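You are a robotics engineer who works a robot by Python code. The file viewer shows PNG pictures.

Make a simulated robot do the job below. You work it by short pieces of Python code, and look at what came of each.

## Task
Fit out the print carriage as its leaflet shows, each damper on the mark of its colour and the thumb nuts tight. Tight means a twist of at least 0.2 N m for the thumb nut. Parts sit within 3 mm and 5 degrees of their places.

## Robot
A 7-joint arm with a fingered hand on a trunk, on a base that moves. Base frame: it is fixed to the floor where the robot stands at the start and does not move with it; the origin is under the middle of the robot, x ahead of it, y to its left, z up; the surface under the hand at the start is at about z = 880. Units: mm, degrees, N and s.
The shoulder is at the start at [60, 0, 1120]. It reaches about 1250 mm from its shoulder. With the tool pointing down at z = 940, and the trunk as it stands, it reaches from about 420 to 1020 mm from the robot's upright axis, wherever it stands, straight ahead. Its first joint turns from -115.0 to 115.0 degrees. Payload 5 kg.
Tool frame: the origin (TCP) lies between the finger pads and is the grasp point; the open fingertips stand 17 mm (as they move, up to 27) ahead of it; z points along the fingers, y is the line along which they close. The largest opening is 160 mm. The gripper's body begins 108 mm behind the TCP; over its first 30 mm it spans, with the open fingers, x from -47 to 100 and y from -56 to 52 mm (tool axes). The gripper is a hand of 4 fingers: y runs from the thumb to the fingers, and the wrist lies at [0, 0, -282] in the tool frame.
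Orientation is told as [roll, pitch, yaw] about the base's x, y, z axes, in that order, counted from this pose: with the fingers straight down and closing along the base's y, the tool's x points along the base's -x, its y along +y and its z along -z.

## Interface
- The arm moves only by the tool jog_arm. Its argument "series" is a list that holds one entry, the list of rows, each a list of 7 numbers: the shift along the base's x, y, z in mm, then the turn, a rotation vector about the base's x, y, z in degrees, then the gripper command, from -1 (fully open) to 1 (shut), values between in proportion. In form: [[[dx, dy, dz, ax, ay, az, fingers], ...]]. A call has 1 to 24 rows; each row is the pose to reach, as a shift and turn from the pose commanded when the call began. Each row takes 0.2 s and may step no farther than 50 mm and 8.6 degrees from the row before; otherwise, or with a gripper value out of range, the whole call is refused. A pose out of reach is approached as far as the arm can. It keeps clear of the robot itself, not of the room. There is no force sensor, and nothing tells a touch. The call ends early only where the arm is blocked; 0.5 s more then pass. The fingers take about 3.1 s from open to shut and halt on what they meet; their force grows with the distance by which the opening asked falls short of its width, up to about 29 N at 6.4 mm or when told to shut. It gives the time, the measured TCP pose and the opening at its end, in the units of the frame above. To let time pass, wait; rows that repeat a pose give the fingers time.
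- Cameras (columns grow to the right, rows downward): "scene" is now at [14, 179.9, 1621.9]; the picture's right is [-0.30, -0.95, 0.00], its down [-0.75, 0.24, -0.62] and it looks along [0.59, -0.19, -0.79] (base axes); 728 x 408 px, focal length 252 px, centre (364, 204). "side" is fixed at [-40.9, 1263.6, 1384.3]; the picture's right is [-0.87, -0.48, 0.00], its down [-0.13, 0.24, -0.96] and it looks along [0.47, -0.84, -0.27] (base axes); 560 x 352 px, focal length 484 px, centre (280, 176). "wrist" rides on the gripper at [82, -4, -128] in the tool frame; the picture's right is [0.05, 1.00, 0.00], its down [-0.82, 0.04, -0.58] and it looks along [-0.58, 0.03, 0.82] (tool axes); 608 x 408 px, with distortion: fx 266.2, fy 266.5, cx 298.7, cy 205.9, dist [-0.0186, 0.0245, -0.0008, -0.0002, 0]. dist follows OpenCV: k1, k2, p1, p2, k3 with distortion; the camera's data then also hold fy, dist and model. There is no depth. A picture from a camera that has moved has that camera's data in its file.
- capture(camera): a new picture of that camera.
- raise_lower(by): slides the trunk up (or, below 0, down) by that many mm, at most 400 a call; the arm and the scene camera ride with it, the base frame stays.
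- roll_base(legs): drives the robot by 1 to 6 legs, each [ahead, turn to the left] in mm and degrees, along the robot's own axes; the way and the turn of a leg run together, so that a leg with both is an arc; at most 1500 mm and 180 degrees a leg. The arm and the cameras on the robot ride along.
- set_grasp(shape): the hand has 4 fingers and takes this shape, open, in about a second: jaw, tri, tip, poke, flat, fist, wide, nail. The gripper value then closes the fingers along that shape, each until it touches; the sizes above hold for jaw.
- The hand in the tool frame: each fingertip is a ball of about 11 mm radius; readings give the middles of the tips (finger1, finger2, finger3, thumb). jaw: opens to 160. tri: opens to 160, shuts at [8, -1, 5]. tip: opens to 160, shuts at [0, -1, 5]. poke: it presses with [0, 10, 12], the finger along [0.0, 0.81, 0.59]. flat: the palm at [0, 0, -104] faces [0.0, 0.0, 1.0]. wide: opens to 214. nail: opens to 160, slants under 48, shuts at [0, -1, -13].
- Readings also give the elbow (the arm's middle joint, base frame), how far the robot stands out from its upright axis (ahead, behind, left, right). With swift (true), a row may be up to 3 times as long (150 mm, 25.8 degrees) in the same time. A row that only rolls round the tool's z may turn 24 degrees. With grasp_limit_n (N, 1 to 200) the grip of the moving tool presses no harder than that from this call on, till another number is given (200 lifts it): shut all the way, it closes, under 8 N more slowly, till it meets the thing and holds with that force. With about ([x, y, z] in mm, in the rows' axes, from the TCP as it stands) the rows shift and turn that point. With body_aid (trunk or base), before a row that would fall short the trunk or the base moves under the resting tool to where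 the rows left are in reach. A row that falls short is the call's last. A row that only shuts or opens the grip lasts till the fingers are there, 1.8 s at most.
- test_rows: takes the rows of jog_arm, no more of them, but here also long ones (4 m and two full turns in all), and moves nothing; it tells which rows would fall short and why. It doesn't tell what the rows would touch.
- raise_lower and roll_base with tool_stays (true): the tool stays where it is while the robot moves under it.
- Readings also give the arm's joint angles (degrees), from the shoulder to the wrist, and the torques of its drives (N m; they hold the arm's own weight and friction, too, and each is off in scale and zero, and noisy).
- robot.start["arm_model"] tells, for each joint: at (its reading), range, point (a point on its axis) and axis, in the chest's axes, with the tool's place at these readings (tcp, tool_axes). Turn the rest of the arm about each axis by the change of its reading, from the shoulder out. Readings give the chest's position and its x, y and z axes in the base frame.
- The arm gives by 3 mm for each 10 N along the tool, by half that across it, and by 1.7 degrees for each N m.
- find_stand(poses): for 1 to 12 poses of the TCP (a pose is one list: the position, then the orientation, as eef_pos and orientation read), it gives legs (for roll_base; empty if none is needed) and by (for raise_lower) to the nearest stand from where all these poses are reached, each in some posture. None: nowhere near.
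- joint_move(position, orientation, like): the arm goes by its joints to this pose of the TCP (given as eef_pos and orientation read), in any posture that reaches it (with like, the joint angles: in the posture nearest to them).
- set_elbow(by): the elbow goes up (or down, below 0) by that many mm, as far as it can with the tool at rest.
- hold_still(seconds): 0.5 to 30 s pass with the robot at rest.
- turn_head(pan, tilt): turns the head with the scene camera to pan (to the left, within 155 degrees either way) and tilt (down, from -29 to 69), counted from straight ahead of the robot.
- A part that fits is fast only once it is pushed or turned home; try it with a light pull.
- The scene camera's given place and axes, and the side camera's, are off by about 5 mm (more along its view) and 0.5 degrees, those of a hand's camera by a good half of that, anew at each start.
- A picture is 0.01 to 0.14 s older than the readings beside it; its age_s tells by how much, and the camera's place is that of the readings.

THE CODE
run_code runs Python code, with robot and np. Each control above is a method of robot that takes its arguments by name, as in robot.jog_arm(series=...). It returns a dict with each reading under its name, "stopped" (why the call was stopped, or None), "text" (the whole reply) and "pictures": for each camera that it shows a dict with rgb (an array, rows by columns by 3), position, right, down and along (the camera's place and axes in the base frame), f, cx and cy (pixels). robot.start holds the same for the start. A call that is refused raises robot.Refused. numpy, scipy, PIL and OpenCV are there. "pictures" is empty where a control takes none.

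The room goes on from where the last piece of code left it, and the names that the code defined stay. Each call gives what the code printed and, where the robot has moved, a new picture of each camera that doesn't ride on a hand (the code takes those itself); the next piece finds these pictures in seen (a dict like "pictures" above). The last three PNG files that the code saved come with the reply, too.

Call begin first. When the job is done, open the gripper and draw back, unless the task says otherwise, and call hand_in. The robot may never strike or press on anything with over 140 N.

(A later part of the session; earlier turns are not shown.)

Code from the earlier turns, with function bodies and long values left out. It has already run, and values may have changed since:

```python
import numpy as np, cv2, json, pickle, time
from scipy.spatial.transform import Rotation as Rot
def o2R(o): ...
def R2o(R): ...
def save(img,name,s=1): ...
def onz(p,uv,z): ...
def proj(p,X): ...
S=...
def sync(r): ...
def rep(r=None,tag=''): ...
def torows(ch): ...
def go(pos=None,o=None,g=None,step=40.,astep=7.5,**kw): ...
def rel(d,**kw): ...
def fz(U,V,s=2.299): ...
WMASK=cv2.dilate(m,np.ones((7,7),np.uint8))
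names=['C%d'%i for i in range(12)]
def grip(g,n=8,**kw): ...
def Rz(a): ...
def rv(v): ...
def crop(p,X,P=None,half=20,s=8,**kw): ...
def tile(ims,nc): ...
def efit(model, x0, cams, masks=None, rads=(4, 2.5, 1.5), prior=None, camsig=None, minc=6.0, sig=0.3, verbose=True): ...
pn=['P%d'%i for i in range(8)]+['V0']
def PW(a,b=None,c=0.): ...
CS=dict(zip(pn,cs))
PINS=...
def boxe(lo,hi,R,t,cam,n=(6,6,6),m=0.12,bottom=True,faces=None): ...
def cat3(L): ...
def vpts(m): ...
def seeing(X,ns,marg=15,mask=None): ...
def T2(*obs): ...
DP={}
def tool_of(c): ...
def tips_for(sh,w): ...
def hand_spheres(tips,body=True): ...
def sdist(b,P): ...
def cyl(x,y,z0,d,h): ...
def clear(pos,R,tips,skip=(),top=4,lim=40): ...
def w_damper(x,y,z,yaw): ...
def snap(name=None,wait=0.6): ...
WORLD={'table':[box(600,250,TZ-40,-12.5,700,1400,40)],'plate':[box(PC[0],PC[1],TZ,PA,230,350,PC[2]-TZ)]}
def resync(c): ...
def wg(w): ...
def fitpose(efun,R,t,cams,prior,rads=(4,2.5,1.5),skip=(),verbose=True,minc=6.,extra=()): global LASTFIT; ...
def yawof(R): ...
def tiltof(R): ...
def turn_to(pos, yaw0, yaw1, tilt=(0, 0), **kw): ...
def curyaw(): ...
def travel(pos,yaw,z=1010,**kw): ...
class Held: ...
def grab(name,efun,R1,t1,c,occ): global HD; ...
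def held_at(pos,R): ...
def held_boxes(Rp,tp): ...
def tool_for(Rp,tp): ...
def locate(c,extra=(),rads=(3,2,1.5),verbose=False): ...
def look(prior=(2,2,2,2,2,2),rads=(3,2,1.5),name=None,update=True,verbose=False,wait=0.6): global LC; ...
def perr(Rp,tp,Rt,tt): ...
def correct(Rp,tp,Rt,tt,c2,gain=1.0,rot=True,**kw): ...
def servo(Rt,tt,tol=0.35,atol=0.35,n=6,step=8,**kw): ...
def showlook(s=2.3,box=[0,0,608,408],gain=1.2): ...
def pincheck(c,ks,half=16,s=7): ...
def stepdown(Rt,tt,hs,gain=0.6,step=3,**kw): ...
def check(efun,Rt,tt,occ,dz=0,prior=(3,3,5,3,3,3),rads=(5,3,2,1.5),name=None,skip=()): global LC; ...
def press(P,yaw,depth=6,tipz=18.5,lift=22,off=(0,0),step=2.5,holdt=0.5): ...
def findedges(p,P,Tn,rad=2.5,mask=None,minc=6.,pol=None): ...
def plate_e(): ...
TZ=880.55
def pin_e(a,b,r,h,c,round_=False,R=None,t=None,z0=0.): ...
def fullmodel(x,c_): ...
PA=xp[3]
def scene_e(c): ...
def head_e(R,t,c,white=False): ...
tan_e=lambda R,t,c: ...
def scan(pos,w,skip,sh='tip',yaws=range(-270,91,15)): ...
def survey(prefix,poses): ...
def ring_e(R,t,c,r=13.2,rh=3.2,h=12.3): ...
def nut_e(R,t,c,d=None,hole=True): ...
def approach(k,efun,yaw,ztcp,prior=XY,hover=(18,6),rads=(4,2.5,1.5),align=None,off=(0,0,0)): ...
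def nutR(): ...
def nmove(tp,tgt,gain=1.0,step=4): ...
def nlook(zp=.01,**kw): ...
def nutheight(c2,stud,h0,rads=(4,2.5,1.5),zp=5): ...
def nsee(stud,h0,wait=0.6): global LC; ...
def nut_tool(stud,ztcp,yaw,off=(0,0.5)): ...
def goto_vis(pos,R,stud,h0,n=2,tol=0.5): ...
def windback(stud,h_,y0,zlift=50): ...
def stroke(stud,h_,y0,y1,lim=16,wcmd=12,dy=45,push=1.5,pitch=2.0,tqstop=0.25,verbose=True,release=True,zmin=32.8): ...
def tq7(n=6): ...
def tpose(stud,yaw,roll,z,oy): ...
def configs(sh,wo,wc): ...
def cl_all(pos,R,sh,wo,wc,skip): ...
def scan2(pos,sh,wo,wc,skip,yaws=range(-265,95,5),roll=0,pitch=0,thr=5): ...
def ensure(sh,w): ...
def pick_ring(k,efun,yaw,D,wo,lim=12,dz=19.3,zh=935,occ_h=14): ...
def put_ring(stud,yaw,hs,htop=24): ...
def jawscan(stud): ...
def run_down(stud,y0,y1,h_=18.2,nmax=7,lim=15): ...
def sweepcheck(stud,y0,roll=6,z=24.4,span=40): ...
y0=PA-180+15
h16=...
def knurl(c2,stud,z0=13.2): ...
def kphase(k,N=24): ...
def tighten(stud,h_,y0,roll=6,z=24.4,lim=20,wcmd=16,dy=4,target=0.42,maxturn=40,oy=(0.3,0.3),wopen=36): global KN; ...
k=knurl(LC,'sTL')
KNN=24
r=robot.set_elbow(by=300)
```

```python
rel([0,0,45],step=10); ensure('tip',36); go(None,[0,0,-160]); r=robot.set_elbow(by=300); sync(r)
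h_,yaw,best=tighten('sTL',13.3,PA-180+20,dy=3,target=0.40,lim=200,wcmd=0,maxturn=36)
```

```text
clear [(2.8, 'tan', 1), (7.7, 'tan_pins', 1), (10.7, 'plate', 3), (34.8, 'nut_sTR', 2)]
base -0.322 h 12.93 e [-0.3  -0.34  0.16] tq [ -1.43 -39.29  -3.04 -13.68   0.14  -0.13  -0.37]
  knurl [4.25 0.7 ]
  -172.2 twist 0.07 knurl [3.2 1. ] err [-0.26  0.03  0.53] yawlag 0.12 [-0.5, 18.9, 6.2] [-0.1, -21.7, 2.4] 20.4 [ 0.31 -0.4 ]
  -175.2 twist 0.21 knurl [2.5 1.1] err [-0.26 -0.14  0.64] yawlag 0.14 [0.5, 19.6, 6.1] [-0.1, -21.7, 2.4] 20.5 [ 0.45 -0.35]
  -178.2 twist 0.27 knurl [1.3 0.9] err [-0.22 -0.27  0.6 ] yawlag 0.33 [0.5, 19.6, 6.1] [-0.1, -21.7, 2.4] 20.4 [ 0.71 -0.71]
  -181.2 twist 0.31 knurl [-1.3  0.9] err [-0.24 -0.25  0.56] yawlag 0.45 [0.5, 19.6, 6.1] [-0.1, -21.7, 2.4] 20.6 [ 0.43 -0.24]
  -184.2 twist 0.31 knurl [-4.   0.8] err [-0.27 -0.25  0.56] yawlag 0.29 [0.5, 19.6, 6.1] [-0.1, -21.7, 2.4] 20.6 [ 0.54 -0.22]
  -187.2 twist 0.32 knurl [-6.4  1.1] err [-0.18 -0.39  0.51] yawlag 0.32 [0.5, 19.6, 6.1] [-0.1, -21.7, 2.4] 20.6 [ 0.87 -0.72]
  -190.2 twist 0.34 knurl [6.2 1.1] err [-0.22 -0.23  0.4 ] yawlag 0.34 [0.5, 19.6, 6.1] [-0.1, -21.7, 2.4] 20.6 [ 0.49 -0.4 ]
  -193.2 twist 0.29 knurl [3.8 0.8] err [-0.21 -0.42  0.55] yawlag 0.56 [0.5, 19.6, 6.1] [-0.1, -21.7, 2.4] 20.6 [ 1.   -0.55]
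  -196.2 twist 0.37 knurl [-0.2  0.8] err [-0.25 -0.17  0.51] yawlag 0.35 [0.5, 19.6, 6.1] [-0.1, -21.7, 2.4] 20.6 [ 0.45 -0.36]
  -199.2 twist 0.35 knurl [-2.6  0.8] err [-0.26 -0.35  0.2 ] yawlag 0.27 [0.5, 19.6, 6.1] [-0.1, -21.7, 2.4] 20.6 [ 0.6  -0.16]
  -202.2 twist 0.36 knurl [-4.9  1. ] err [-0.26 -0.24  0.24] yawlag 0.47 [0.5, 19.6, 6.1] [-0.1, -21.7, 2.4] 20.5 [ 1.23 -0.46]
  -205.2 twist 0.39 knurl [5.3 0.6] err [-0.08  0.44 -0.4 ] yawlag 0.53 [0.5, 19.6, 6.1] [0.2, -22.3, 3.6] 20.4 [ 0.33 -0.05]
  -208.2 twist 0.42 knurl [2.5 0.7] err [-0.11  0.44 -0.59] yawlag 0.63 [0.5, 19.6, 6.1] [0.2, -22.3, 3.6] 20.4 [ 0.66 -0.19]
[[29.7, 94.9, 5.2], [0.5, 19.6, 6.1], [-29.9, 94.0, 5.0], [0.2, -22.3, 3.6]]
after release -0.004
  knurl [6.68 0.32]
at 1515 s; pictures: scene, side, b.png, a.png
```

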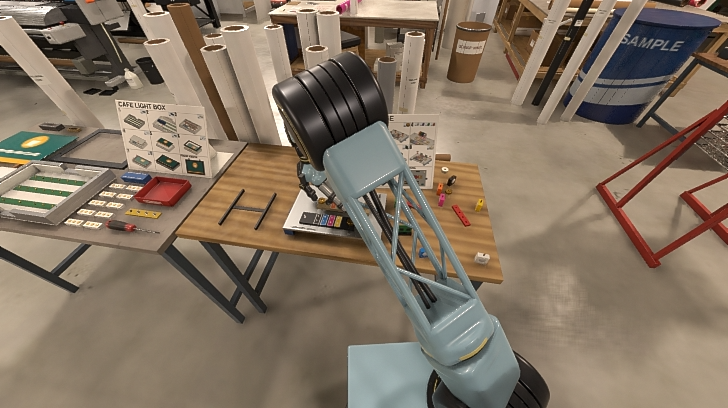

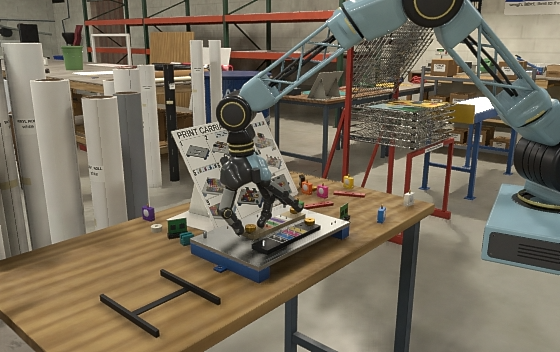

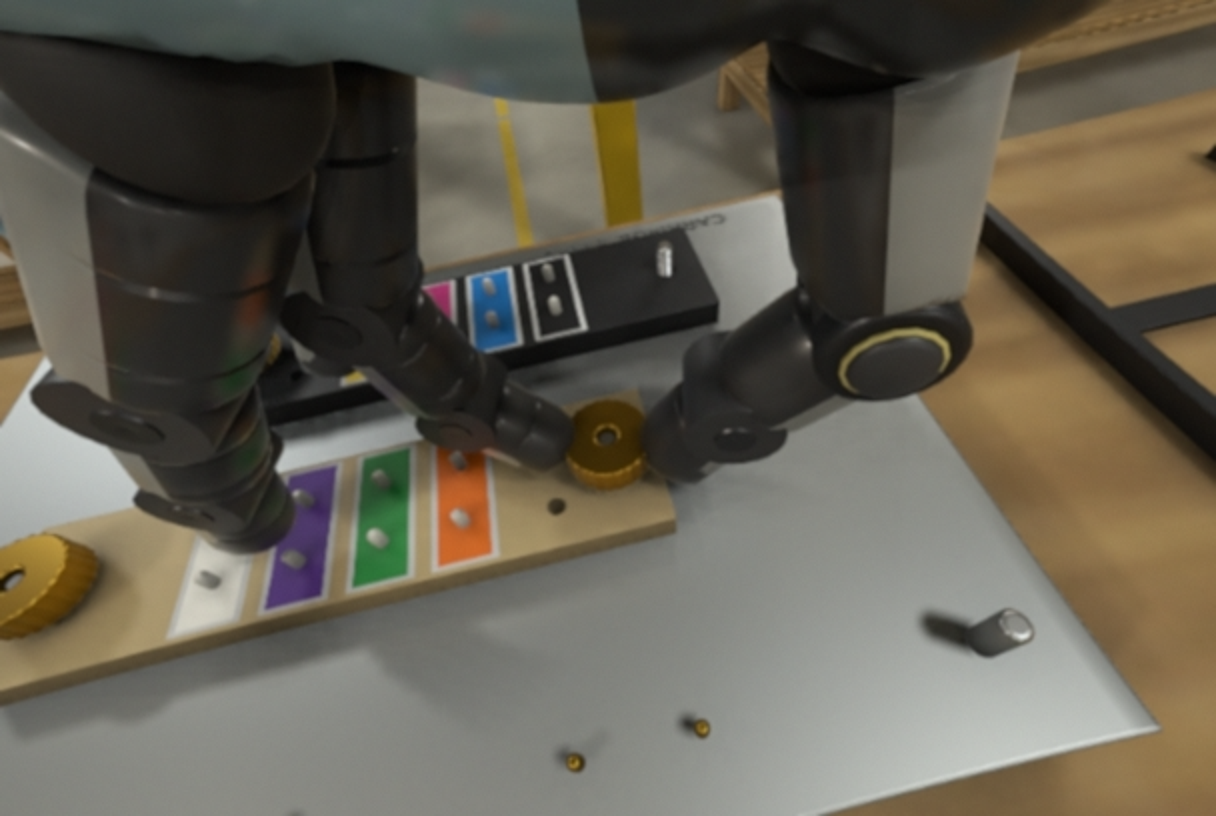

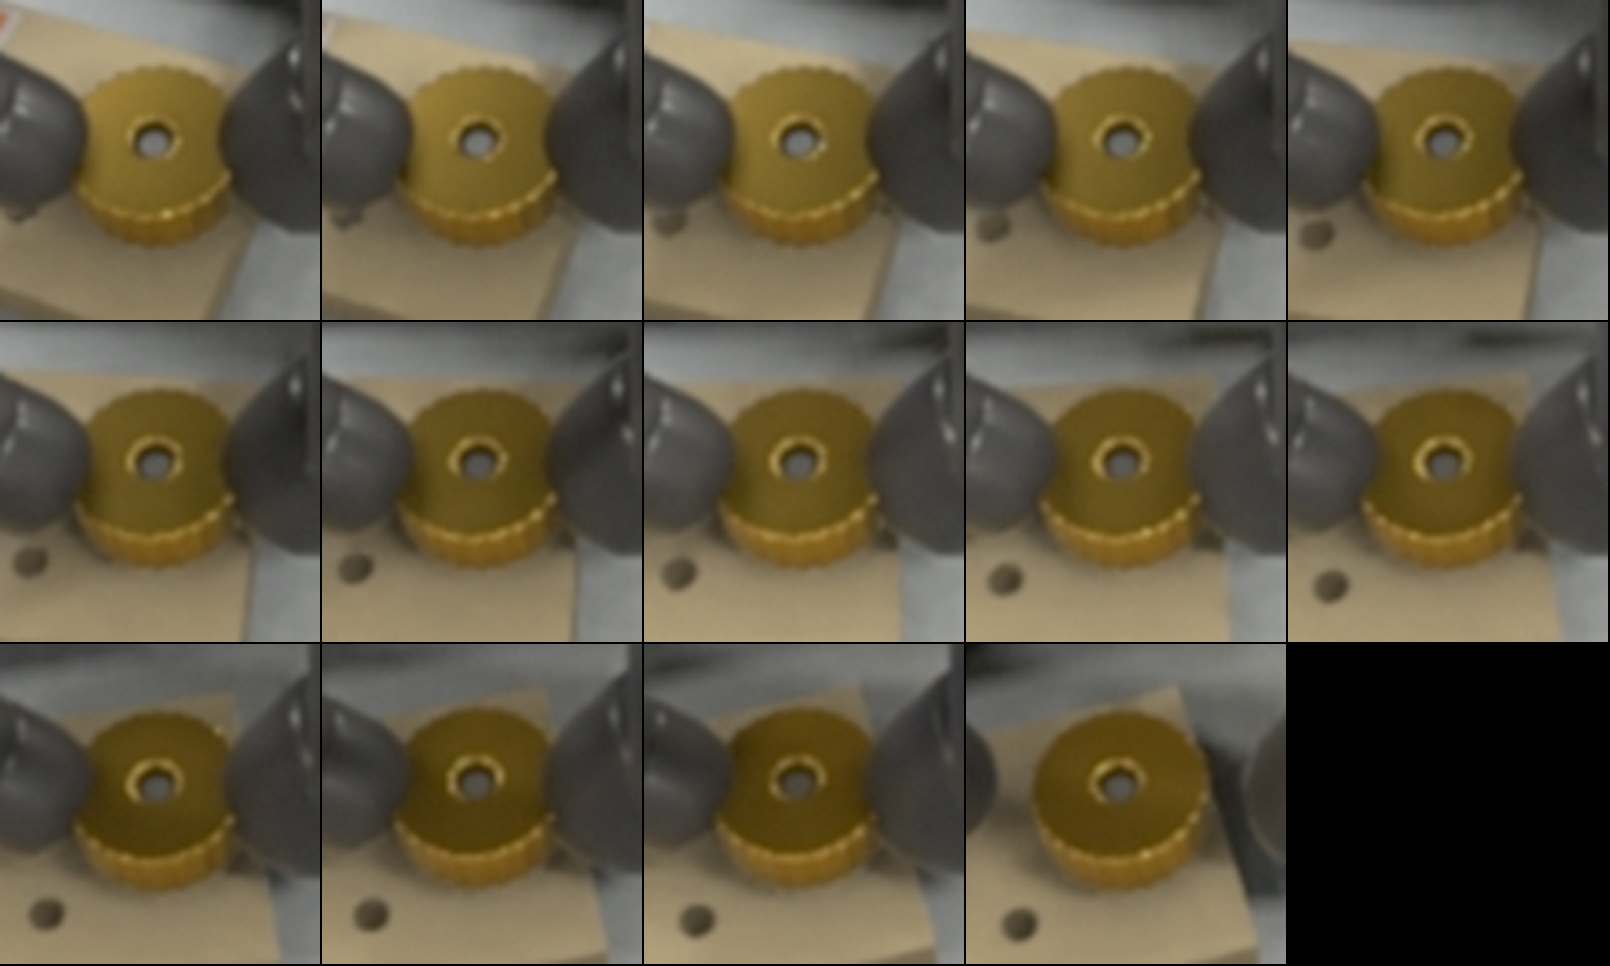

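```python
WORLD['nut_sTL']=[cyl(*PW(17,65,12.5),26,14)]
rel([0,0,60],step=10)
t=WORLD['n3'][0]['t']; res_=[]
for y in list(range(-275,-240,3))+list(range(-145,-125,3))+list(range(-95,-70,3))+list(range(35,100,5)):
    for pit in (-20,-10,0,10,20):
        for rol in (-3,0,3,6):
            R=o2R([rol,0,y])@rv([0,pit,0]); pos=np.array([t[0],t[1],TZ+14.3])-R@[0,0,5]
            res_.append((cl_all(pos,R,'tip',33,22,('n3','table'))[:2],y,pit,rol))
res_.sort(key=lambda q:-q[0][0]); print(res_[:15]); print([q for q in res_ if q[2]==0][:8])
print([(k,np.round(WORLD[k][0]['t'][:2]-t[:2],1)) for k in ('orange','pink','black','yellow')])
```

```text
[((5.9, 'black'), -266, 10, -3), ((5.2, 'r2'), -266, 20, 6), ((4.8, 'black'), -74, 10, 3), ((4.8, 'leaflet'), -74, 10, 6), ((4.7, 'black'), -266, 10, 0), ((4.6, 'r2'), -263, 10, 6), ((4.4, 'r2'), 95, 10, 0), ((4.3, 'r2'), 95, 10, -3), ((4.2, 'black'), -269, 10, -3), ((4.2, 'r2'), -257, 0, 6), ((4.2, 'black'), 95, 10, 3), ((4.1, 'black'), -74, 10, 0), ((3.8, 'pink'), -266, 20, 3), ((3.8, 'r2'), -254, 0, 6), ((3.7, 'r2'), 95, 20, 6)]
[((4.2, 'r2'), -257, 0, 6), ((3.8, 'r2'), -254, 0, 6), ((3.6, 'leaflet'), -80, 0, 0), ((3.2, 'leaflet'), -80, 0, -3), ((3.2, 'leaflet'), -80, 0, 3), ((3.2, 'leaflet'), -80, 0, 6), ((2.9, 'black'), 95, 0, -3), ((2.7, 'yellow'), -251, 0, 6)]
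[('orange', array([ 4.4, 39.6])), ('pink', array([-56.8,  47.2])), ('black', array([ 55.4, -26.8])), ('yellow', array([-93.4, -93.5]))]
at 1516 s; pictures: scene, side
```

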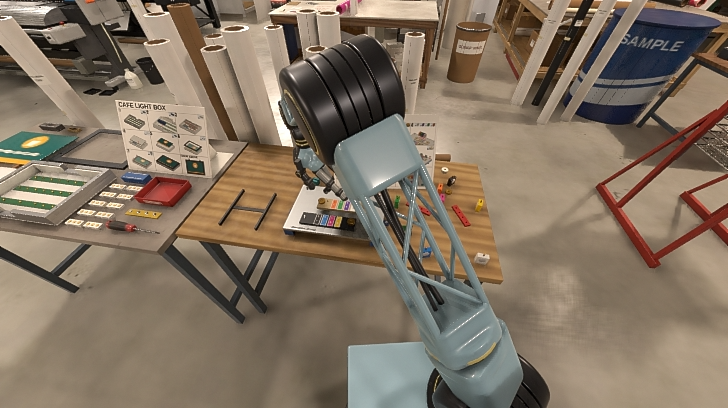

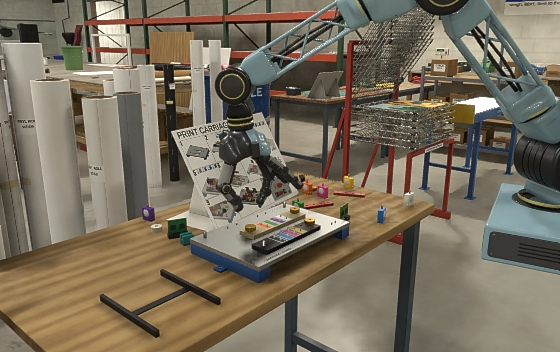

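```python
for k in DP:
    b=WORLD[k][0]; o=[]
    for dy in (-90,90):
        y=(b['yaw']+dy+265)%360-265; o.append((round(y),cl_all(b['t']+[0,0,31],o2R([0,0,y]),'tip',46,33,(k,'table'))))
    print(k,o)
sv=WORLD.pop('black'); print(scan2([t[0],t[1],TZ+19.5],'tip',35,22,('n3','table')))
WORLD['black']=sv
sv=WORLD.pop('orange'); print(scan2([t[0],t[1],TZ+19.5],'tip',35,22,('n3','table')))
WORLD['orange']=sv
```

```text
green [(-107, (-16.4, 'leaflet', 0)), (73, (-8.0, 'plate', 2))]
orange [(-110, (-6.3, 'pink', 3)), (70, (-6.6, 'pink', 1))]
pink [(-108, (-9.6, 'black', 2)), (72, (-7.2, 'orange', 3))]
yellow [(-117, (40, '', 0)), (63, (6.0, 'r2', 2))]
black [(-142, (1.5, 'leaflet', 5)), (38, (-10.3, 'leaflet', 2))]
white [(-18, (29.5, 'blue', 0)), (-198, (40, '', 0))]
blue [(-175, (29.1, 'white', 2)), (5, (20.2, 'plate', 2))]
purple [(-97, (27.2, 'leaflet', 3)), (83, (1.5, 'w2', 2))]
[(-265, 5.9, 'r2'), (-110, 6.0, 'pink'), (-105, 9.4, 'pink'), (-100, 12.8, 'pink'), (-95, 13.0, 'w1'), (-90, 8.4, 'w1'), (-85, 6.0, 'w1')]
[(-190, 13.6, 'yellow'), (-185, 17.9, 'leaflet'), (-180, 21.1, 'leaflet'), (-175, 19.9, 'pink'), (-170, 16.4, 'pink'), (-165, 13.0, 'pink'), (-160, 8.8, 'leaflet'), (-155, 6.4, 'leaflet'), (20, 6.8, 'leaflet')]
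at 1516 s; pictures: none, as the robot has not moved
```

```python
def dsearch(k,top=6,pits=(-20,-10,0,10,20),rols=(0,5,10),hz=25):
    b=WORLD[k][0]; o=[]
    for dy,w in ((-90,36),(90,36),(0,16),(180,16)):
        y=(b['yaw']+dy+265)%360-265
        for pit in pits:
            for rol in rols:
                R=o2R([rol,0,y])@rv([0,pit,0]); pos=b['t']+[0,0,hz]-R@[0,0,5]
                o.append((cl_all(pos,R,'tip',w+10,w-3,(k,'table')),round(y),w,pit,rol))
    o.sort(key=lambda q:-min(q[0][0],15)+0.1*abs(q[3])+0.15*q[4]); return o[:top]
for k in ('black','pink','orange','green'): print(k,dsearch(k))
```

```text
black [((17.3, 'yellow', 2), -232, 16, 0, 5), ((20.7, 'yellow', 2), -232, 16, -10, 5), ((14.7, 'yellow', 2), -232, 16, -20, 0), ((15.7, 'w1', 2), -52, 16, 10, 10), ((22.3, 'leaflet', 4), -232, 16, -10, 10), ((24.3, 'yellow', 2), -232, 16, -20, 5)]
pink [((14.5, 'yellow', 0), -198, 16, 0, 5), ((14.3, 'r1', 0), -18, 16, 0, 5), ((19.4, 'r2', 1), -198, 16, 0, 10), ((14.3, 'leaflet', 2), -18, 16, 10, 5), ((19.4, 'r2', 1), -198, 16, -10, 10), ((17.5, 'r2', 2), -198, 16, 10, 10)]
orange [((-3.4, 'leaflet', 3), -200, 16, 0, 0), ((-3.3, 'leaflet', 3), -200, 16, 10, 0), ((-3.6, 'leaflet', 3), -200, 16, -10, 0), ((-3.2, 'leaflet', 3), -200, 16, 20, 0), ((-4.6, 'leaflet', 3), -200, 16, 0, 5), ((-4.0, 'pink', 1), 70, 36, 20, 0)]
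green [((0.0, 'plate', 3), -197, 16, 0, 0), ((2.8, 'plate', 2), 73, 36, -20, 10), ((0.2, 'plate', 3), -197, 16, -10, 0), ((-0.4, 'plate', 3), -197, 16, 10, 0), ((-0.4, 'plate', 3), -197, 16, -20, 0), ((-1.3, 'plate', 3), -197, 16, 20, 0)]
at 1516 s; pictures: none, as the robot has not moved
```

```python
print('table corners',onz(CS['V2'],fz(927,311),TZ),T2(('C3',1135,450),('C4',879,392)))
def dmodel2(x,c):
    R=Rz(x[2]); t=np.array([x[0],x[1],TZ])
    return cat3([boxe([-x[3]/2,-x[4]/2,x[6]],[x[3]/2,x[4]/2,x[5]],R,t,c,(7,4,7)),pin_e(0,0,x[7],x[8],c,False,R,t,x[5])])
for k,x in DP.items():
    if k=='purple': continue
    ns=seeing([x[0],x[1],900],names+pn[:8]); x,cc,sd,_=efit(dmodel2,np.r_[x[:3],36,16,37,0,2.3,10],[CS[n] for n in ns],[WMASK]*len(ns),rads=(2,1.5),verbose=False); print(k,len(ns),x)
b=WORLD['black'][0]; ensure('tip',28)
go([520,100,1030],[0,0,-190]); turn_to([600,-200,1020],curyaw(),-232)
R=o2R([5,0,b['yaw']-180]); pos=b['t']+[0,0,25]-R@[0,0,5]
go(pos+[0,0,100],R); r=robot.set_elbow(by=300); sync(r); go(pos+[0,0,40],R,step=15); c=snap(); rep()
save(tile([crop(c,b['t']+[0,0,20],None,50,6,gain=1.8),crop(c,b['t']+[0,0,20],vpts(dmodel2(np.r_[b['t'][:2],b['yaw'],36,16,37,0,2.3,10],c)),50,6,gain=1.8)],2),'a.png')
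```

```text
table corners [ 809.52 -383.96  880.55] (array([ 228.99, -254.97,  879.87]), [0.3, 0.2])
green 11 [569.02  37.42 -16.97  35.89  15.22  37.1   -1.55   2.6   10.89]
orange 10 [ 629.65 -149.81  -20.63   35.31   15.65   36.86   -1.17    2.62   10.05]
pink 12 [ 568.5  -142.15  -18.13   35.62   15.87   36.76   -0.85    2.66    7.83]
yellow 12 [ 531.96 -282.88  -26.9    35.45   15.51   36.85    0.21    2.58    8.45]
black 11 [ 680.97 -216.08  -51.93   35.92   16.02   37.04   -0.74    2.12   12.37]
white 5 [ 298.23 -205.47   71.86   35.49   15.6    36.53    0.57    2.57   10.85]
blue 7 [330.99 -23.29 -85.28  35.73  15.87  37.13  -0.97   2.65   9.69]
 t 1527.7 pos [681.6, -215.6, 950.0] ori [4.8, -0.3, 127.7] w 28.5 stop None q [9.8, 46.3, -8.0, 75.4, 2.4, 61.7, 125.5]
at 1528 s; pictures: scene, side, a.png
```

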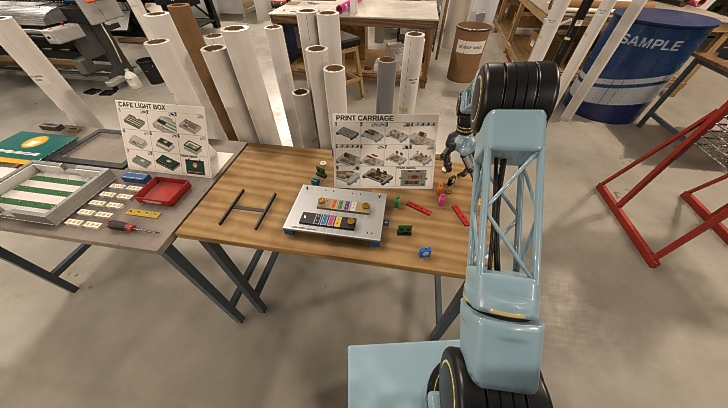

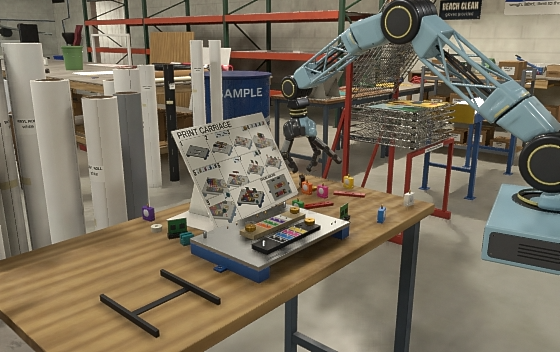

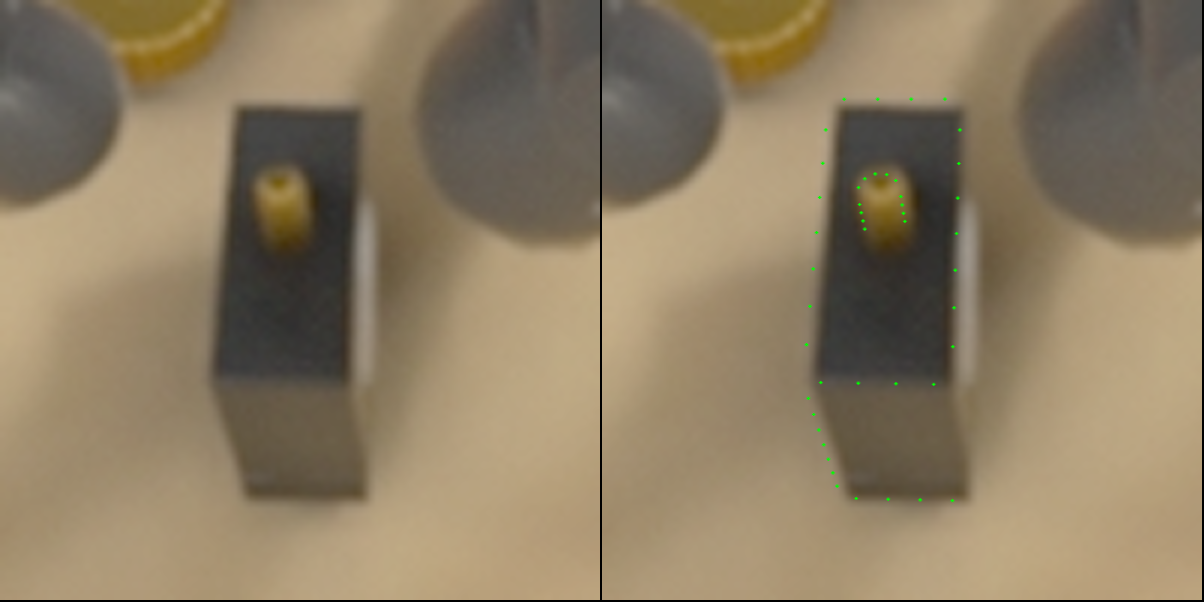

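```python
h17=r'''
def damp_e(R,t,c):
    return cat3([boxe([-17.8,-7.85,0],[17.8,7.85,36.9],R,t,c,(9,5,9)),pin_e(0,0,2.6,10.8,c,False,R,t,36.9)])
def gpose(Rt,tt,dyaw,roll,pit,hz,off=(0,0)):
    R=o2R([roll,0,yawof(Rt)+dyaw])@rv([0,pit,0]); return tt+Rt@[off[0],off[1],hz]-R@[0,0.3,5],R
def pick(k,efun,dyaw,w,hz,occ,roll=0,pit=0,lim=14,hov=(22,8),lift=14,squeeze=9,off=(0,0),prior=(6,6,.01,.01,.01,6),half=55):
    b=WORLD[k][0]; Rt,tt=b['R'].copy(),b['t'].copy()
    for h_ in hov+(0,):
        c=snap(); resync(c); Rt,tt=fitpose(efun,Rt,tt,[c],prior,rads=(4,2.5,1.5),skip=[k],verbose=False); pos,R=tool_of(c)
        print(' at',tt,round(yawof(Rt),1),'n',len(LASTFIT[0][1]))
        pos,R=gpose(Rt,tt,dyaw,roll,pit,hz,off); go(pos+[0,0,h_],R,step=7)
    for i in range(3):
        c=snap(); Rt,tt=fitpose(efun,Rt,tt,[c],prior,rads=(3,2,1.5),skip=[k],verbose=False); p,Rm=tool_of(c); pos,R=gpose(Rt,tt,dyaw,roll,pit,hz,off); e=Rm.T@(p-pos); print(' grip pose err',e)
        if abs(e[0])<0.7 and abs(e[1])<1.0 and abs(e[2])<1.2 or i==2: break
        go(S.pos+0.8*(pos-p),step=4)
    r=grip(wg(max(0,w-squeeze)),4,grasp_limit_n=lim); print('grip',r['gripper_width'],r['fingertips'])
    c=snap(); R1,t1=fitpose(efun,Rt,tt,[c],[3,3,1,3,3,4],skip=[k],verbose=False); a=crop(c,t1+[0,0,hz*.7],LASTFIT[0][1],half,5,gain=1.4)
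    grab(k,efun,R1,t1,c,occ); print('in hand',HD.t,'tilt',tiltof(R1),'yaw',round(yawof(R1),1))
    rel([0,0,lift],step=5); c=snap()
    R1,t1=fitpose(efun,*held_at(*tool_of(c)),[c],[2,2,1,3,3,3],skip=[],verbose=False); grab(k,efun,R1,t1,c,occ); print('lifted ',HD.t,'tilt',tiltof(R1),'yaw',round(yawof(R1),1),S.last['gripper_width'])
    save(tile([a,crop(c,t1+[0,0,hz*.7],LASTFIT[0][1],half,5,gain=1.4)],2),'b.png'); return R1,t1
def carry(pos,R,z=1010,yaw=None,step=30):
    y0=curyaw(); y1=R2o(R)[2]; y1=y1+360*np.round(((y0 if yaw is None else yaw)-y1)/360)
    z=max(z,pos[2])
    if S.pos[2]<z-1: go([S.pos[0],S.pos[1],z],step=15)
    n=int(max(1,np.ceil(abs(y1-y0)/80))); p0=S.pos.copy(); Ra=Rz(-y0)@S.R; Rb=Rz(-y1)@R; d=Rot.from_matrix(Rb@Ra.T).as_rotvec(); p1=np.array([pos[0],pos[1],z])
    for i in range(1,n+1):
        r=go(p0+(p1-p0)*i/n,Rz(y0+(y1-y0)*i/n)@Rot.from_rotvec(d*i/n).as_matrix()@Ra,step=step,astep=7)
        if r['stopped']: return r
    if z-pos[2]>0.5: r=go(pos,R,step=15)
    return r
def setdown(k,x,y,yaw,wo,mk,tyaw=None):
    pos,R=tool_for(Rz(yaw),np.array([x,y,TZ])); print('clear',clear(pos,R,S.last['fingertips'],skip=['table']))
    carry(pos+[0,0,12],R,yaw=tyaw); c=snap(); resync(c)
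    R1,t1=fitpose(HD.e,*held_at(*tool_of(c)),[c],[2,2,1,3,3,3],skip=[],verbose=False); grab(k,HD.e,R1,t1,c,HD.occ); pos,R=tool_for(Rz(yaw),np.array([x,y,TZ]))
    go(pos+[0,0,3],R,step=5); c=snap(); resync(c); go(pos+[0,0,-0.6],R,step=2); grip(wg(wo),4); rel([0,0,38],step=8)
    c=snap(); R1,t1=fitpose(HD.e,Rz(yaw),np.array([x,y,TZ]),[c],(6,6,.01,.01,.01,6),skip=[],verbose=False); WORLD[k]=mk(t1[0],t1[1],TZ,yawof(R1)); print('set',t1,yawof(R1))
    save(crop(c,t1+[0,0,18],LASTFIT[0][1],55,5,gain=1.4),'c.png')
'''
open('h17.py','w').write(h17); exec(h17)
DOCC=w_damper(0,0,0,0)
R1,t1=pick('black',damp_e,-180,16,25,DOCC,roll=5,lim=10)
```

```text
at [ 681.6  -216.23  880.7 ] -51.9 n 55
 at [ 682.06 -216.96  880.7 ] -51.8 n 80
 at [ 680.62 -216.85  880.7 ] -51.5 n 81
 grip pose err [ 0.82 -0.21 -1.01]
 grip pose err [ 0.93 -0.2  -1.11]
 grip pose err [-0.75 -0.24  0.35]
grip 12.7 [[29.5, 107.8, -2.7], [-0.1, 16.4, 4.9], [-30.4, 99.6, 2.6], [-0.3, -18.0, 3.5]]
in hand [ 0.93 -1.9  28.76] tilt [-0.9  0.2] yaw -51.2
lifted  [ 0.9  -1.99 28.77] tilt [-0.72  0.08] yaw -51.4 12.7
at 1539 s; pictures: scene, side, b.png
```

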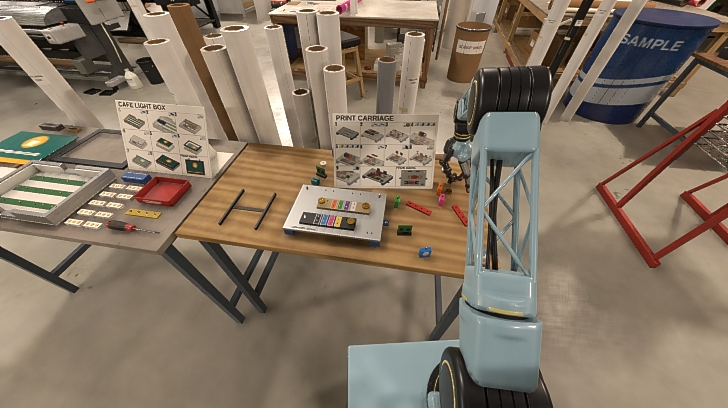

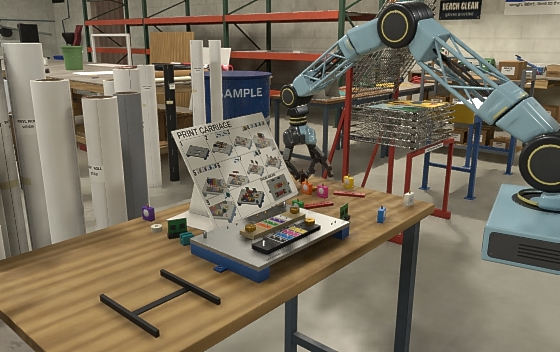

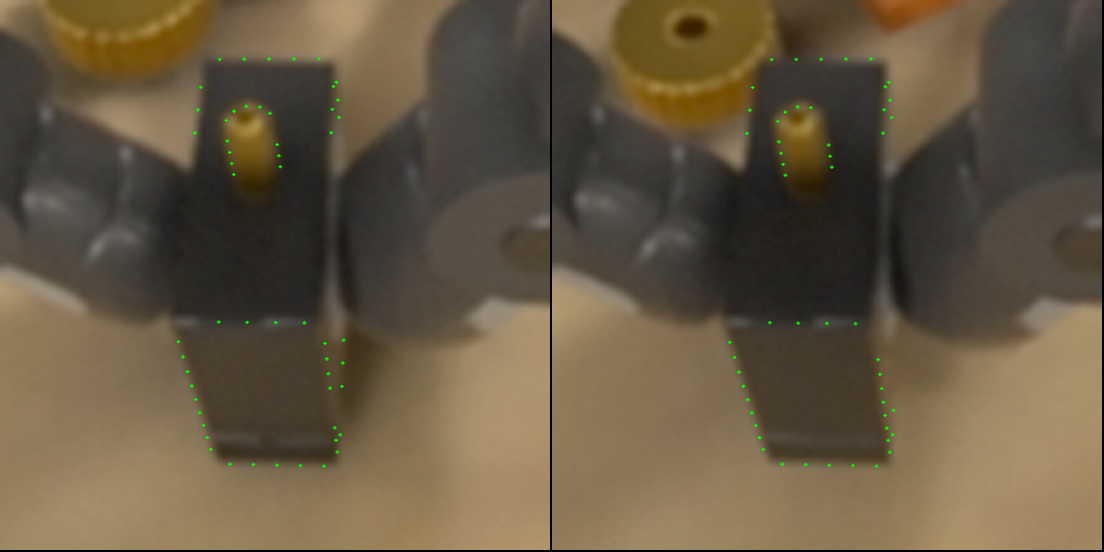

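```python
def parksearch(k,spots,yaws):
    o=[]
    for x,y in spots:
        for a in yaws:
            pos,R=tool_for(Rz(a),np.array([x,y,TZ])); c1=cl_all(pos,R,'tip',26,13,('table',))
            c2=max(cl_all([x,y,TZ+31],o2R([0,0,a+d]),'tip',46,33,('table',))+(a+d,) for d in (-90,90))
            o.append((min(c1[0],c2[0]),x,y,a,c1,c2))
    return sorted(o,key=lambda q:-q[0])[:5]
for q in parksearch('black',[(410,-120),(400,-150),(420,-230),(400,-250)],range(-60,61,20)): print(q)
```

```text
(26.0, 400, -150, -20, (26.0, 'white', 2), (28.7, 'white', 0, 70))
(21.8, 400, -250, -60, (21.8, 'r2', 3), (40, '', 0, -150))
(17.4, 400, -250, 40, (24.4, 'yellow', 0), (17.4, 'r2', 3, 130))
(16.4, 400, -250, 20, (40, '', 0), (16.4, 'r2', 3, 110))
(11.9, 410, -120, 0, (11.9, 'r2', 0), (23.8, 'white', 0, 90))
at 1539 s; pictures: none, as the robot has not moved
```

```python
setdown('black',400,-150,-20,28,w_damper,tyaw=-200)
import shutil; shutil.copy('c.png','a.png')
rel([0,0,30]); ensure('tip',35)
print(scan2(WORLD['n3'][0]['t']+[0,0,19.5],'tip',35,22,('n3','table')))
pick_ring('n3',nut_e,-98,26,35,zh=945)
```

```text
clear [(26.6, 'white', 2)]
set [ 400.23 -151.72  880.55] -20.59700362970668
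[(-265, 5.9, 'r2'), (-110, 6.0, 'pink'), (-105, 9.4, 'pink'), (-100, 12.8, 'pink'), (-95, 13.0, 'w1'), (-90, 8.4, 'w1'), (-85, 6.0, 'w1')]
 part in tool [ 1.3   0.38 64.04] at [ 625.96 -189.19  880.55] 0.0 n 40
 part in tool [-0.22 -0.59 28.09] at [ 625.6  -190.11  880.55] -0.0 n 39
 final part in tool [ 0.47  0.49 18.58] tcp z 899.1281834810258 lag [-0.57  0.18 -0.72]
grip 23.1 [[29.9, 100.7, 2.9], [0.0, 20.3, 5.8], [-29.7, 100.5, 2.3], [-0.2, -22.8, 3.9]]
in hand [ 0.21  0.18 18.43]
lifted [ 0.08  0.39 18.43] 23.1
at 1567 s; pictures: scene, side, c.png, a.png, b.png
```

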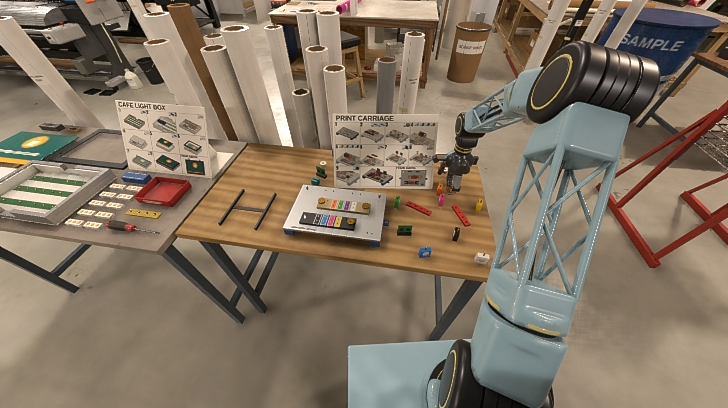

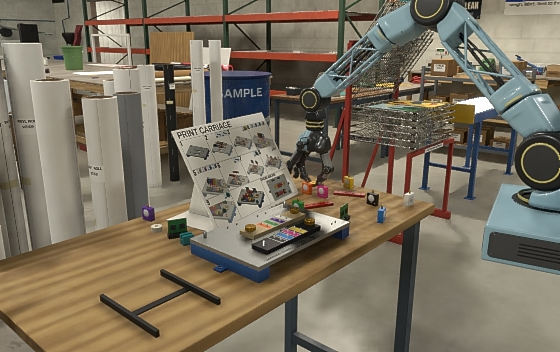

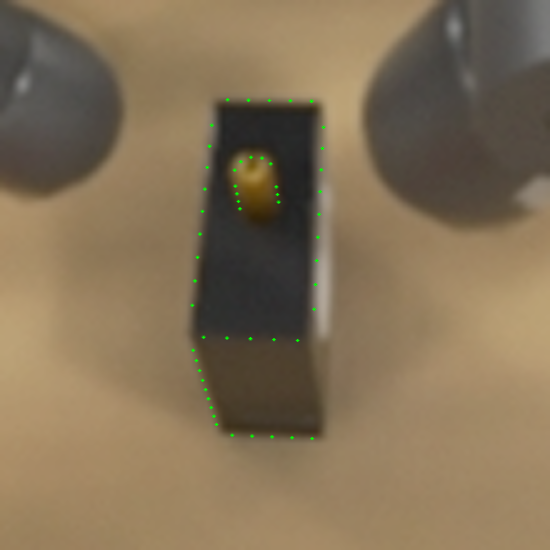

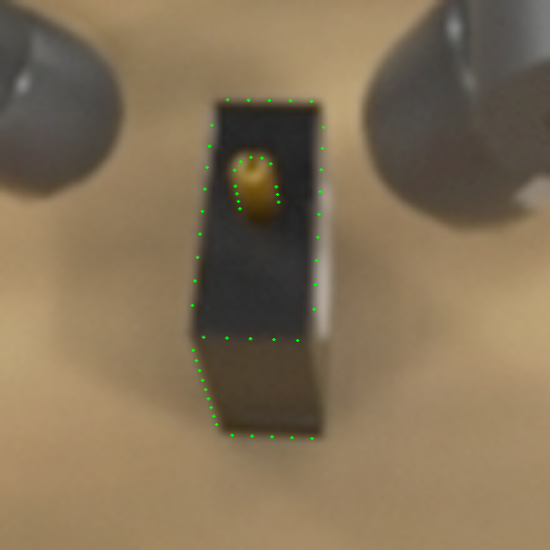

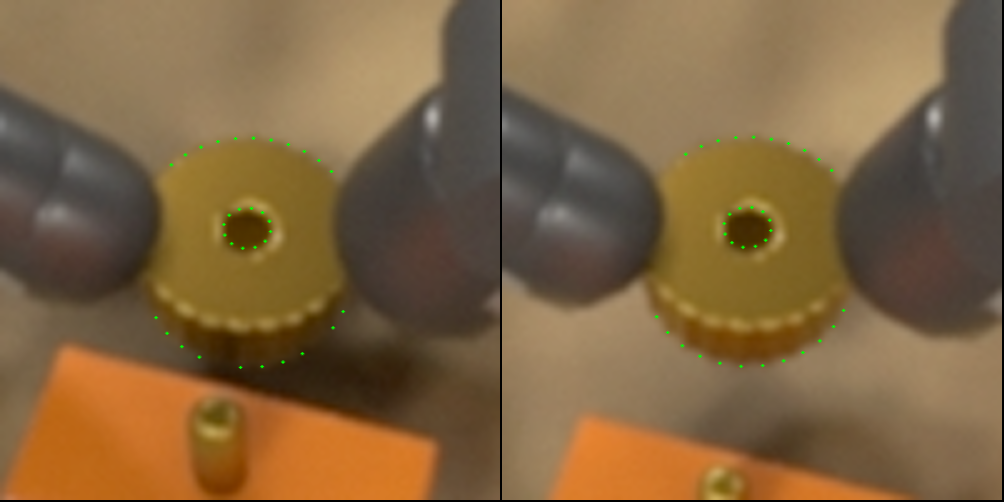

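```python
h18=r'''
LEAFMIN=6
def leafclear(L):
    Sx=hand_spheres(S.last['fingertips']); b=WORLD['leaflet'][0]
    return min(float((sdist(b,Sx[:,:3]@R.T+p)-Sx[:,3]).min()) for p,R,g in L)
def runrows(L,**kw):
    r=None; m=leafclear(L)
    if m<LEAFMIN and m<leafclear([(S.pos,S.R,0)])-0.5: raise RuntimeError('path too near the leaflet: %.1f'%m)
    for i in range(0,len(L),20):
        ch=L[i:i+20]
        r=robot.jog_arm(series=[torows(ch)],**kw)
        S.last=r; S.g=ch[-1][2]
        if r['stopped']:
            print('STOPPED',r['stopped']); sync(r); raise RuntimeError('stopped: '+str(r['stopped']))
        S.pos,S.R=ch[-1][0].copy(),ch[-1][1].copy()
    return r
'''
open('h18.py','w').write(h18); exec(h18)
rel([0,0,85],step=12); go([500,-170,1005],step=25)
tp=put_ring('sKL',30,(22.5,20.5,18.5,17))
```

```text
[-0.27  2.27 39.98] [-0.01  0.69 18.43]
29 [-1.31 -1.03 28.26] [ 0.84  0.84 18.43]
26 [-0.08 -0.51 25.95] [ 0.87  0.74 18.43]
25.5 [-0.03 -0.25 25.3 ] [ 0.95  0.71 18.43]
22.5 [-0.5  -0.78 22.29] [ 0.92  0.65 18.43] lag -0.2 [-35.63 -12.41]
20.5 [ 0.11  0.26 20.96] [ 1.23  0.69 18.43] lag 0.2 [-35.87 -11.97]
18.5 [-0.28 -0.41 18.07] [ 1.48  0.32 18.43] lag -0.2 [-36.9  -13.23]
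17 [ 0.05 -0.19 17.58] [ 1.19  0.43 18.43] lag 0.4 [-35.2  -13.68]
at 1585 s; pictures: scene, side, c.png
```

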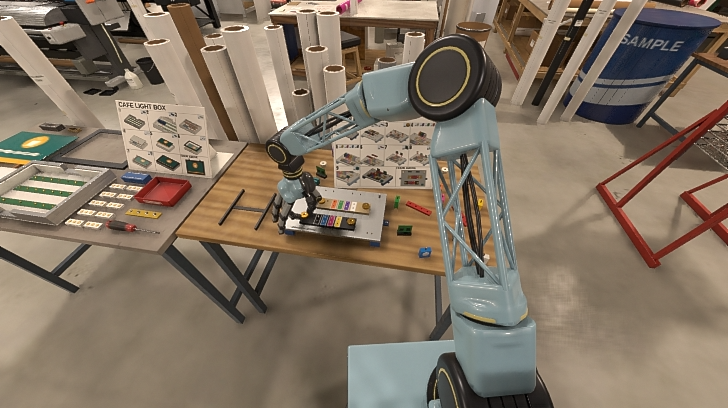

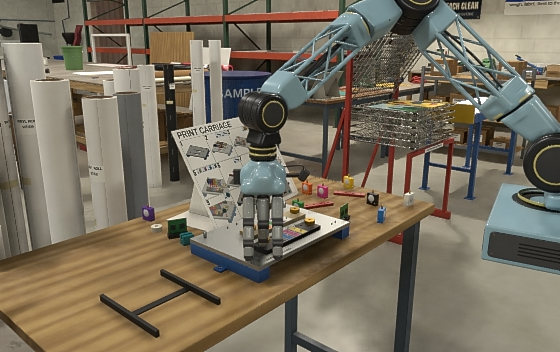

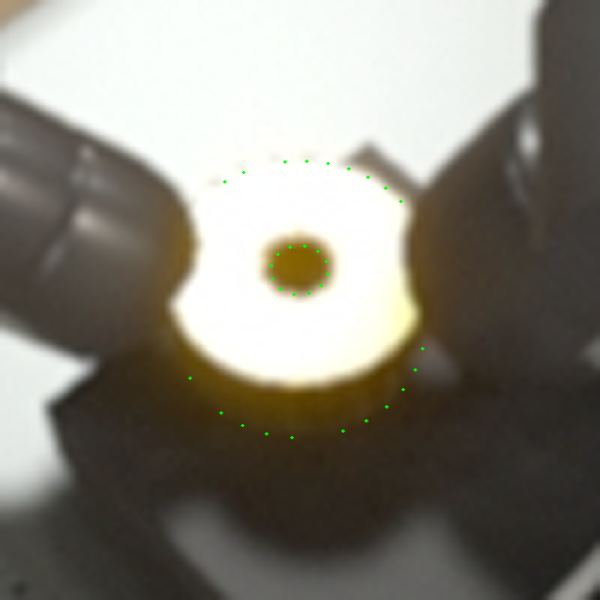

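```python
grip(wg(36),3); rel([0,0,45],step=10); ensure('jaw',36)
h_,tot=run_down('sKL',80,-200,nmax=8)
```

```text
start h 17.55 e [-0.02 -0.27  0.08] tq7 -0.33 q7 -99.4
released h 17.50 tq7 -0.29
280 [(20, 16.8, 0.03), (-40, 17.4, 0.01), (-100, 17.1, -0.08), (-160, 15.8, 0.0), (-200, 17.9, -0.01)]
start h 16.87 e [-0.02 -0.1   0.78] tq7 -0.31 q7 -100.3
released h 16.62 tq7 -0.34
560 [(20, 16.2, 0.07), (-40, 16.4, 0.01), (-100, 16.5, -0.03), (-160, 16.2, -0.03), (-200, 16.9, 0.0)]
start h 16.08 e [-0.39 -0.19  0.72] tq7 -0.27 q7 -100.9
released h 16.21 tq7 -0.29
840 [(20, 15.9, 0.04), (-40, 15.6, -0.02), (-100, 15.6, 0.03), (-160, 14.3, -0.0), (-200, 15.8, 0.04)]
start h 15.44 e [ 0.37 -0.15 -0.08] tq7 -0.34 q7 -101.7
released h 15.27 tq7 -0.33
1120 [(20, 15.1, -0.04), (-40, 14.9, -0.05), (-100, 14.8, -0.04), (-160, 14.8, 0.01), (-200, 15.9, 0.01)]
start h 14.66 e [ 0.25 -0.32  0.14] tq7 -0.33 q7 -102.1
released h 14.36 tq7 -0.43
1400 [(20, 14.2, -0.02), (-40, 13.9, -0.03), (-100, 14.0, -0.02), (-160, 14.2, 0.07), (-200, 14.2, -0.01)]
start h 13.90 e [0.19 0.08 0.35] tq7 -0.31 q7 -103.3
  torque up
released h 13.61 tq7 -0.35
1580 [(50, 13.1, -0.01), (20, 13.8, -0.01), (-10, 16.4, 0.02), (-40, 17.6, 0.01), (-70, 13.2, 0.09), (-100, 13.3, 0.17)]
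at 1754 s; pictures: scene, side, a.png
```

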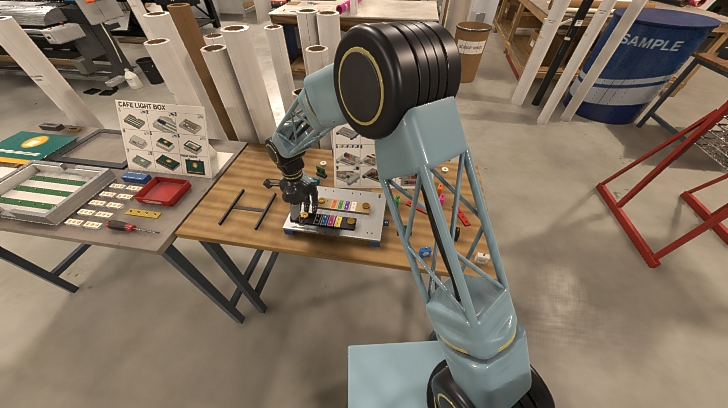

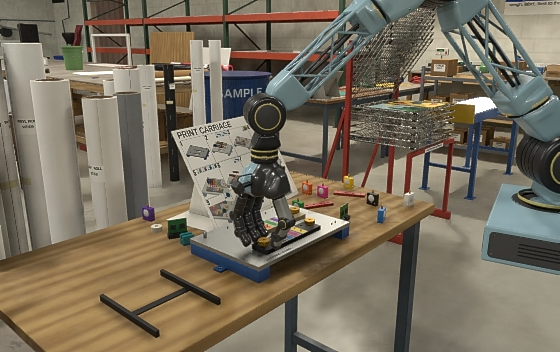

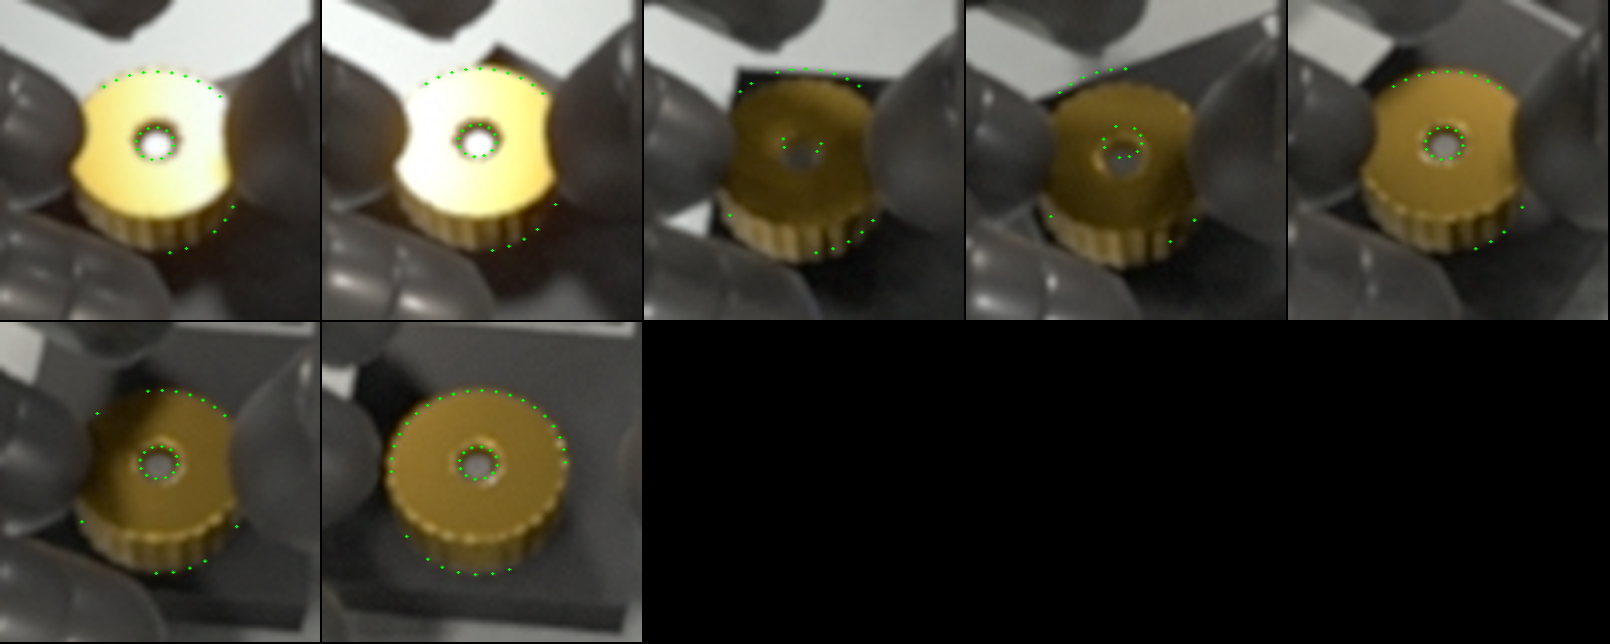

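```python
y0=PA-180+20; print(sweepcheck('sKL',y0))
rel([0,0,50],step=10); ensure('tip',36); go(None,[0,0,-160])
for i in range(3):
    h_,yaw,best=tighten('sKL',13.3,y0,dy=6,target=0.38,lim=200,wcmd=0,maxturn=42)
    if best>0.34: break
    rel([0,0,45],step=10); go(None,[0,0,-160]); r=robot.set_elbow(by=300); sync(r)
```

```text
[(-172, (3.4, 'blk_pins')), (-182, (2.7, 'blk_pins')), (-192, (12.0, 'blk_pins')), (-202, (2.7, 'blk_pins')), (-212, (3.4, 'blk_pins'))]
clear [(2.8, 'blk', 1), (7.7, 'blk_pins', 1), (10.7, 'plate', 3), (26.4, 'tan_pins', 0)]
base -0.318 h 12.95 e [ 0.1  -0.02 -0.74] tq [ -1.36 -37.84  -2.46 -13.42   0.13  -0.11  -0.34]
  knurl [6.14 4.77]
  -172.2 twist -0.08 knurl [6.  4.5] err [0.4  0.19 0.62] yawlag -0.18 [-0.3, 20.1, 5.8] [0.2, -21.2, 3.4] 20.9 [ 0.02 -0.44]
  -178.2 twist 0.08 knurl [5.4 3.8] err [0.32 0.   0.61] yawlag 0.24 [-0.3, 20.1, 5.8] [-0.3, -20.9, 3.2] 20.4 [0.32 0.04]
  -184.2 twist 0.16 knurl [2.5 3.7] err [ 0.56 -0.26  0.83] yawlag 0.19 [-0.3, 20.1, 5.8] [-0.3, -20.9, 3.2] 20.4 [0.42 0.02]
  -190.2 twist 0.15 knurl [-4.6  4.9] err [0.8  0.07 0.37] yawlag 0.19 [-0.3, 20.1, 5.8] [-0.1, -22.5, 3.1] 20.2 [-0.41  0.62]
  -196.2 twist 0.14 knurl [6.2 4.6] err [ 0.44 -0.16  0.94] yawlag 0.24 [-0.3, 20.1, 5.8] [0.1, -21.7, 3.1] 20.2 [-0.16  0.64]
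  -202.2 twist 0.27 knurl [3.4 3.6] err [0.14 0.1  0.25] yawlag 0.24 [-0.3, 20.1, 5.8] [0.1, -21.7, 3.1] 20.2 [-0.18  0.56]
  -208.2 twist 0.26 knurl [-3.1  4.2] err [ 0.95  0.16 -0.48] yawlag 0.48 [-0.3, 20.1, 5.8] [0.5, -21.4, 2.5] 20.2 [ 0.62 -0.02]
  -214.2 twist 0.29 knurl [7.4 4. ] err [ 0.55 -0.11  0.06] yawlag 0.64 [-0.3, 20.1, 5.8] [0.5, -21.4, 2.5] 20.3 [ 0.85 -0.1 ]
[[29.7, 97.0, 3.5], [-0.3, 20.1, 5.8], [-29.8, 93.5, 4.3], [0.5, -21.4, 2.5]]
after release -0.02
  knurl [-6.88  3.84]
clear [(2.8, 'blk', 1), (7.7, 'blk_pins', 1), (10.7, 'plate', 3), (26.4, 'tan_pins', 0)]
base -0.328 h 12.45 e [ 0.22 -0.64 -1.07] tq [ -1.54 -37.01  -2.43 -13.34   0.08   0.01  -0.31]
  knurl [-4.31  4.29]
  -172.2 twist 0.11 knurl [-5.8  4.4] err [0.62 0.3  0.78] yawlag 0.10 [0.0, 20.0, 5.5] [-0.1, -21.6, 4.5] 20.9 [ 0.12 -0.41]
  -178.2 twist 0.35 knurl [6.2 3.8] err [0.48 0.18 0.57] yawlag 0.61 [0.0, 20.0, 5.5] [-0.1, -21.6, 4.5] 20.4 [ 0.49 -0.47]
  -184.2 twist 0.20 knurl [-1.8  3.8] err [0.65 0.26 0.31] yawlag 0.50 [0.0, 20.0, 5.5] [-0.1, -21.6, 4.5] 20.2 [ 0.24 -0.34]
  -190.2 twist 0.29 knurl [-5.1  5. ] err [ 0.37 -0.2   1.04] yawlag 0.61 [0.0, 20.0, 5.5] [-0.1, -21.6, 4.5] 20.2 [ 0.25 -1.02]
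  -196.2 twist 0.31 knurl [3.5 4.9] err [ 0.38 -0.12  0.79] yawlag 0.86 [0.0, 20.0, 5.5] [-0.1, -21.6, 4.5] 20.2 [ 0.56 -0.52]
  -202.2 twist 0.31 knurl [-4.3  3.4] err [ 0.09  0.29 -0.06] yawlag 0.58 [0.0, 20.0, 5.5] [-0.1, -21.6, 4.5] 20.4 [ 0.58 -0.63]
  -208.2 twist 0.37 knurl [6.8 3.5] err [ 0.27  0.45 -0.54] yawlag 0.98 [0.0, 20.0, 5.5] [-0.1, -21.6, 4.5] 20.1 [ 0.72 -0.11]
  -214.2 twist 0.43 knurl [5.1 4. ] err [ 1.36 -0.18 -0.3 ] yawlag 0.65 [0.0, 20.0, 5.5] [-0.1, -21.6, 4.5] 20.4 [ 1.31 -0.14]
[[29.9, 93.8, 4.8], [0.0, 20.0, 5.5], [-30.5, 95.1, 3.9], [-0.1, -21.6, 4.5]]
after release -0.042
  knurl [5.95 3.72]
at 1867 s; pictures: scene, side, b.png, a.png
```

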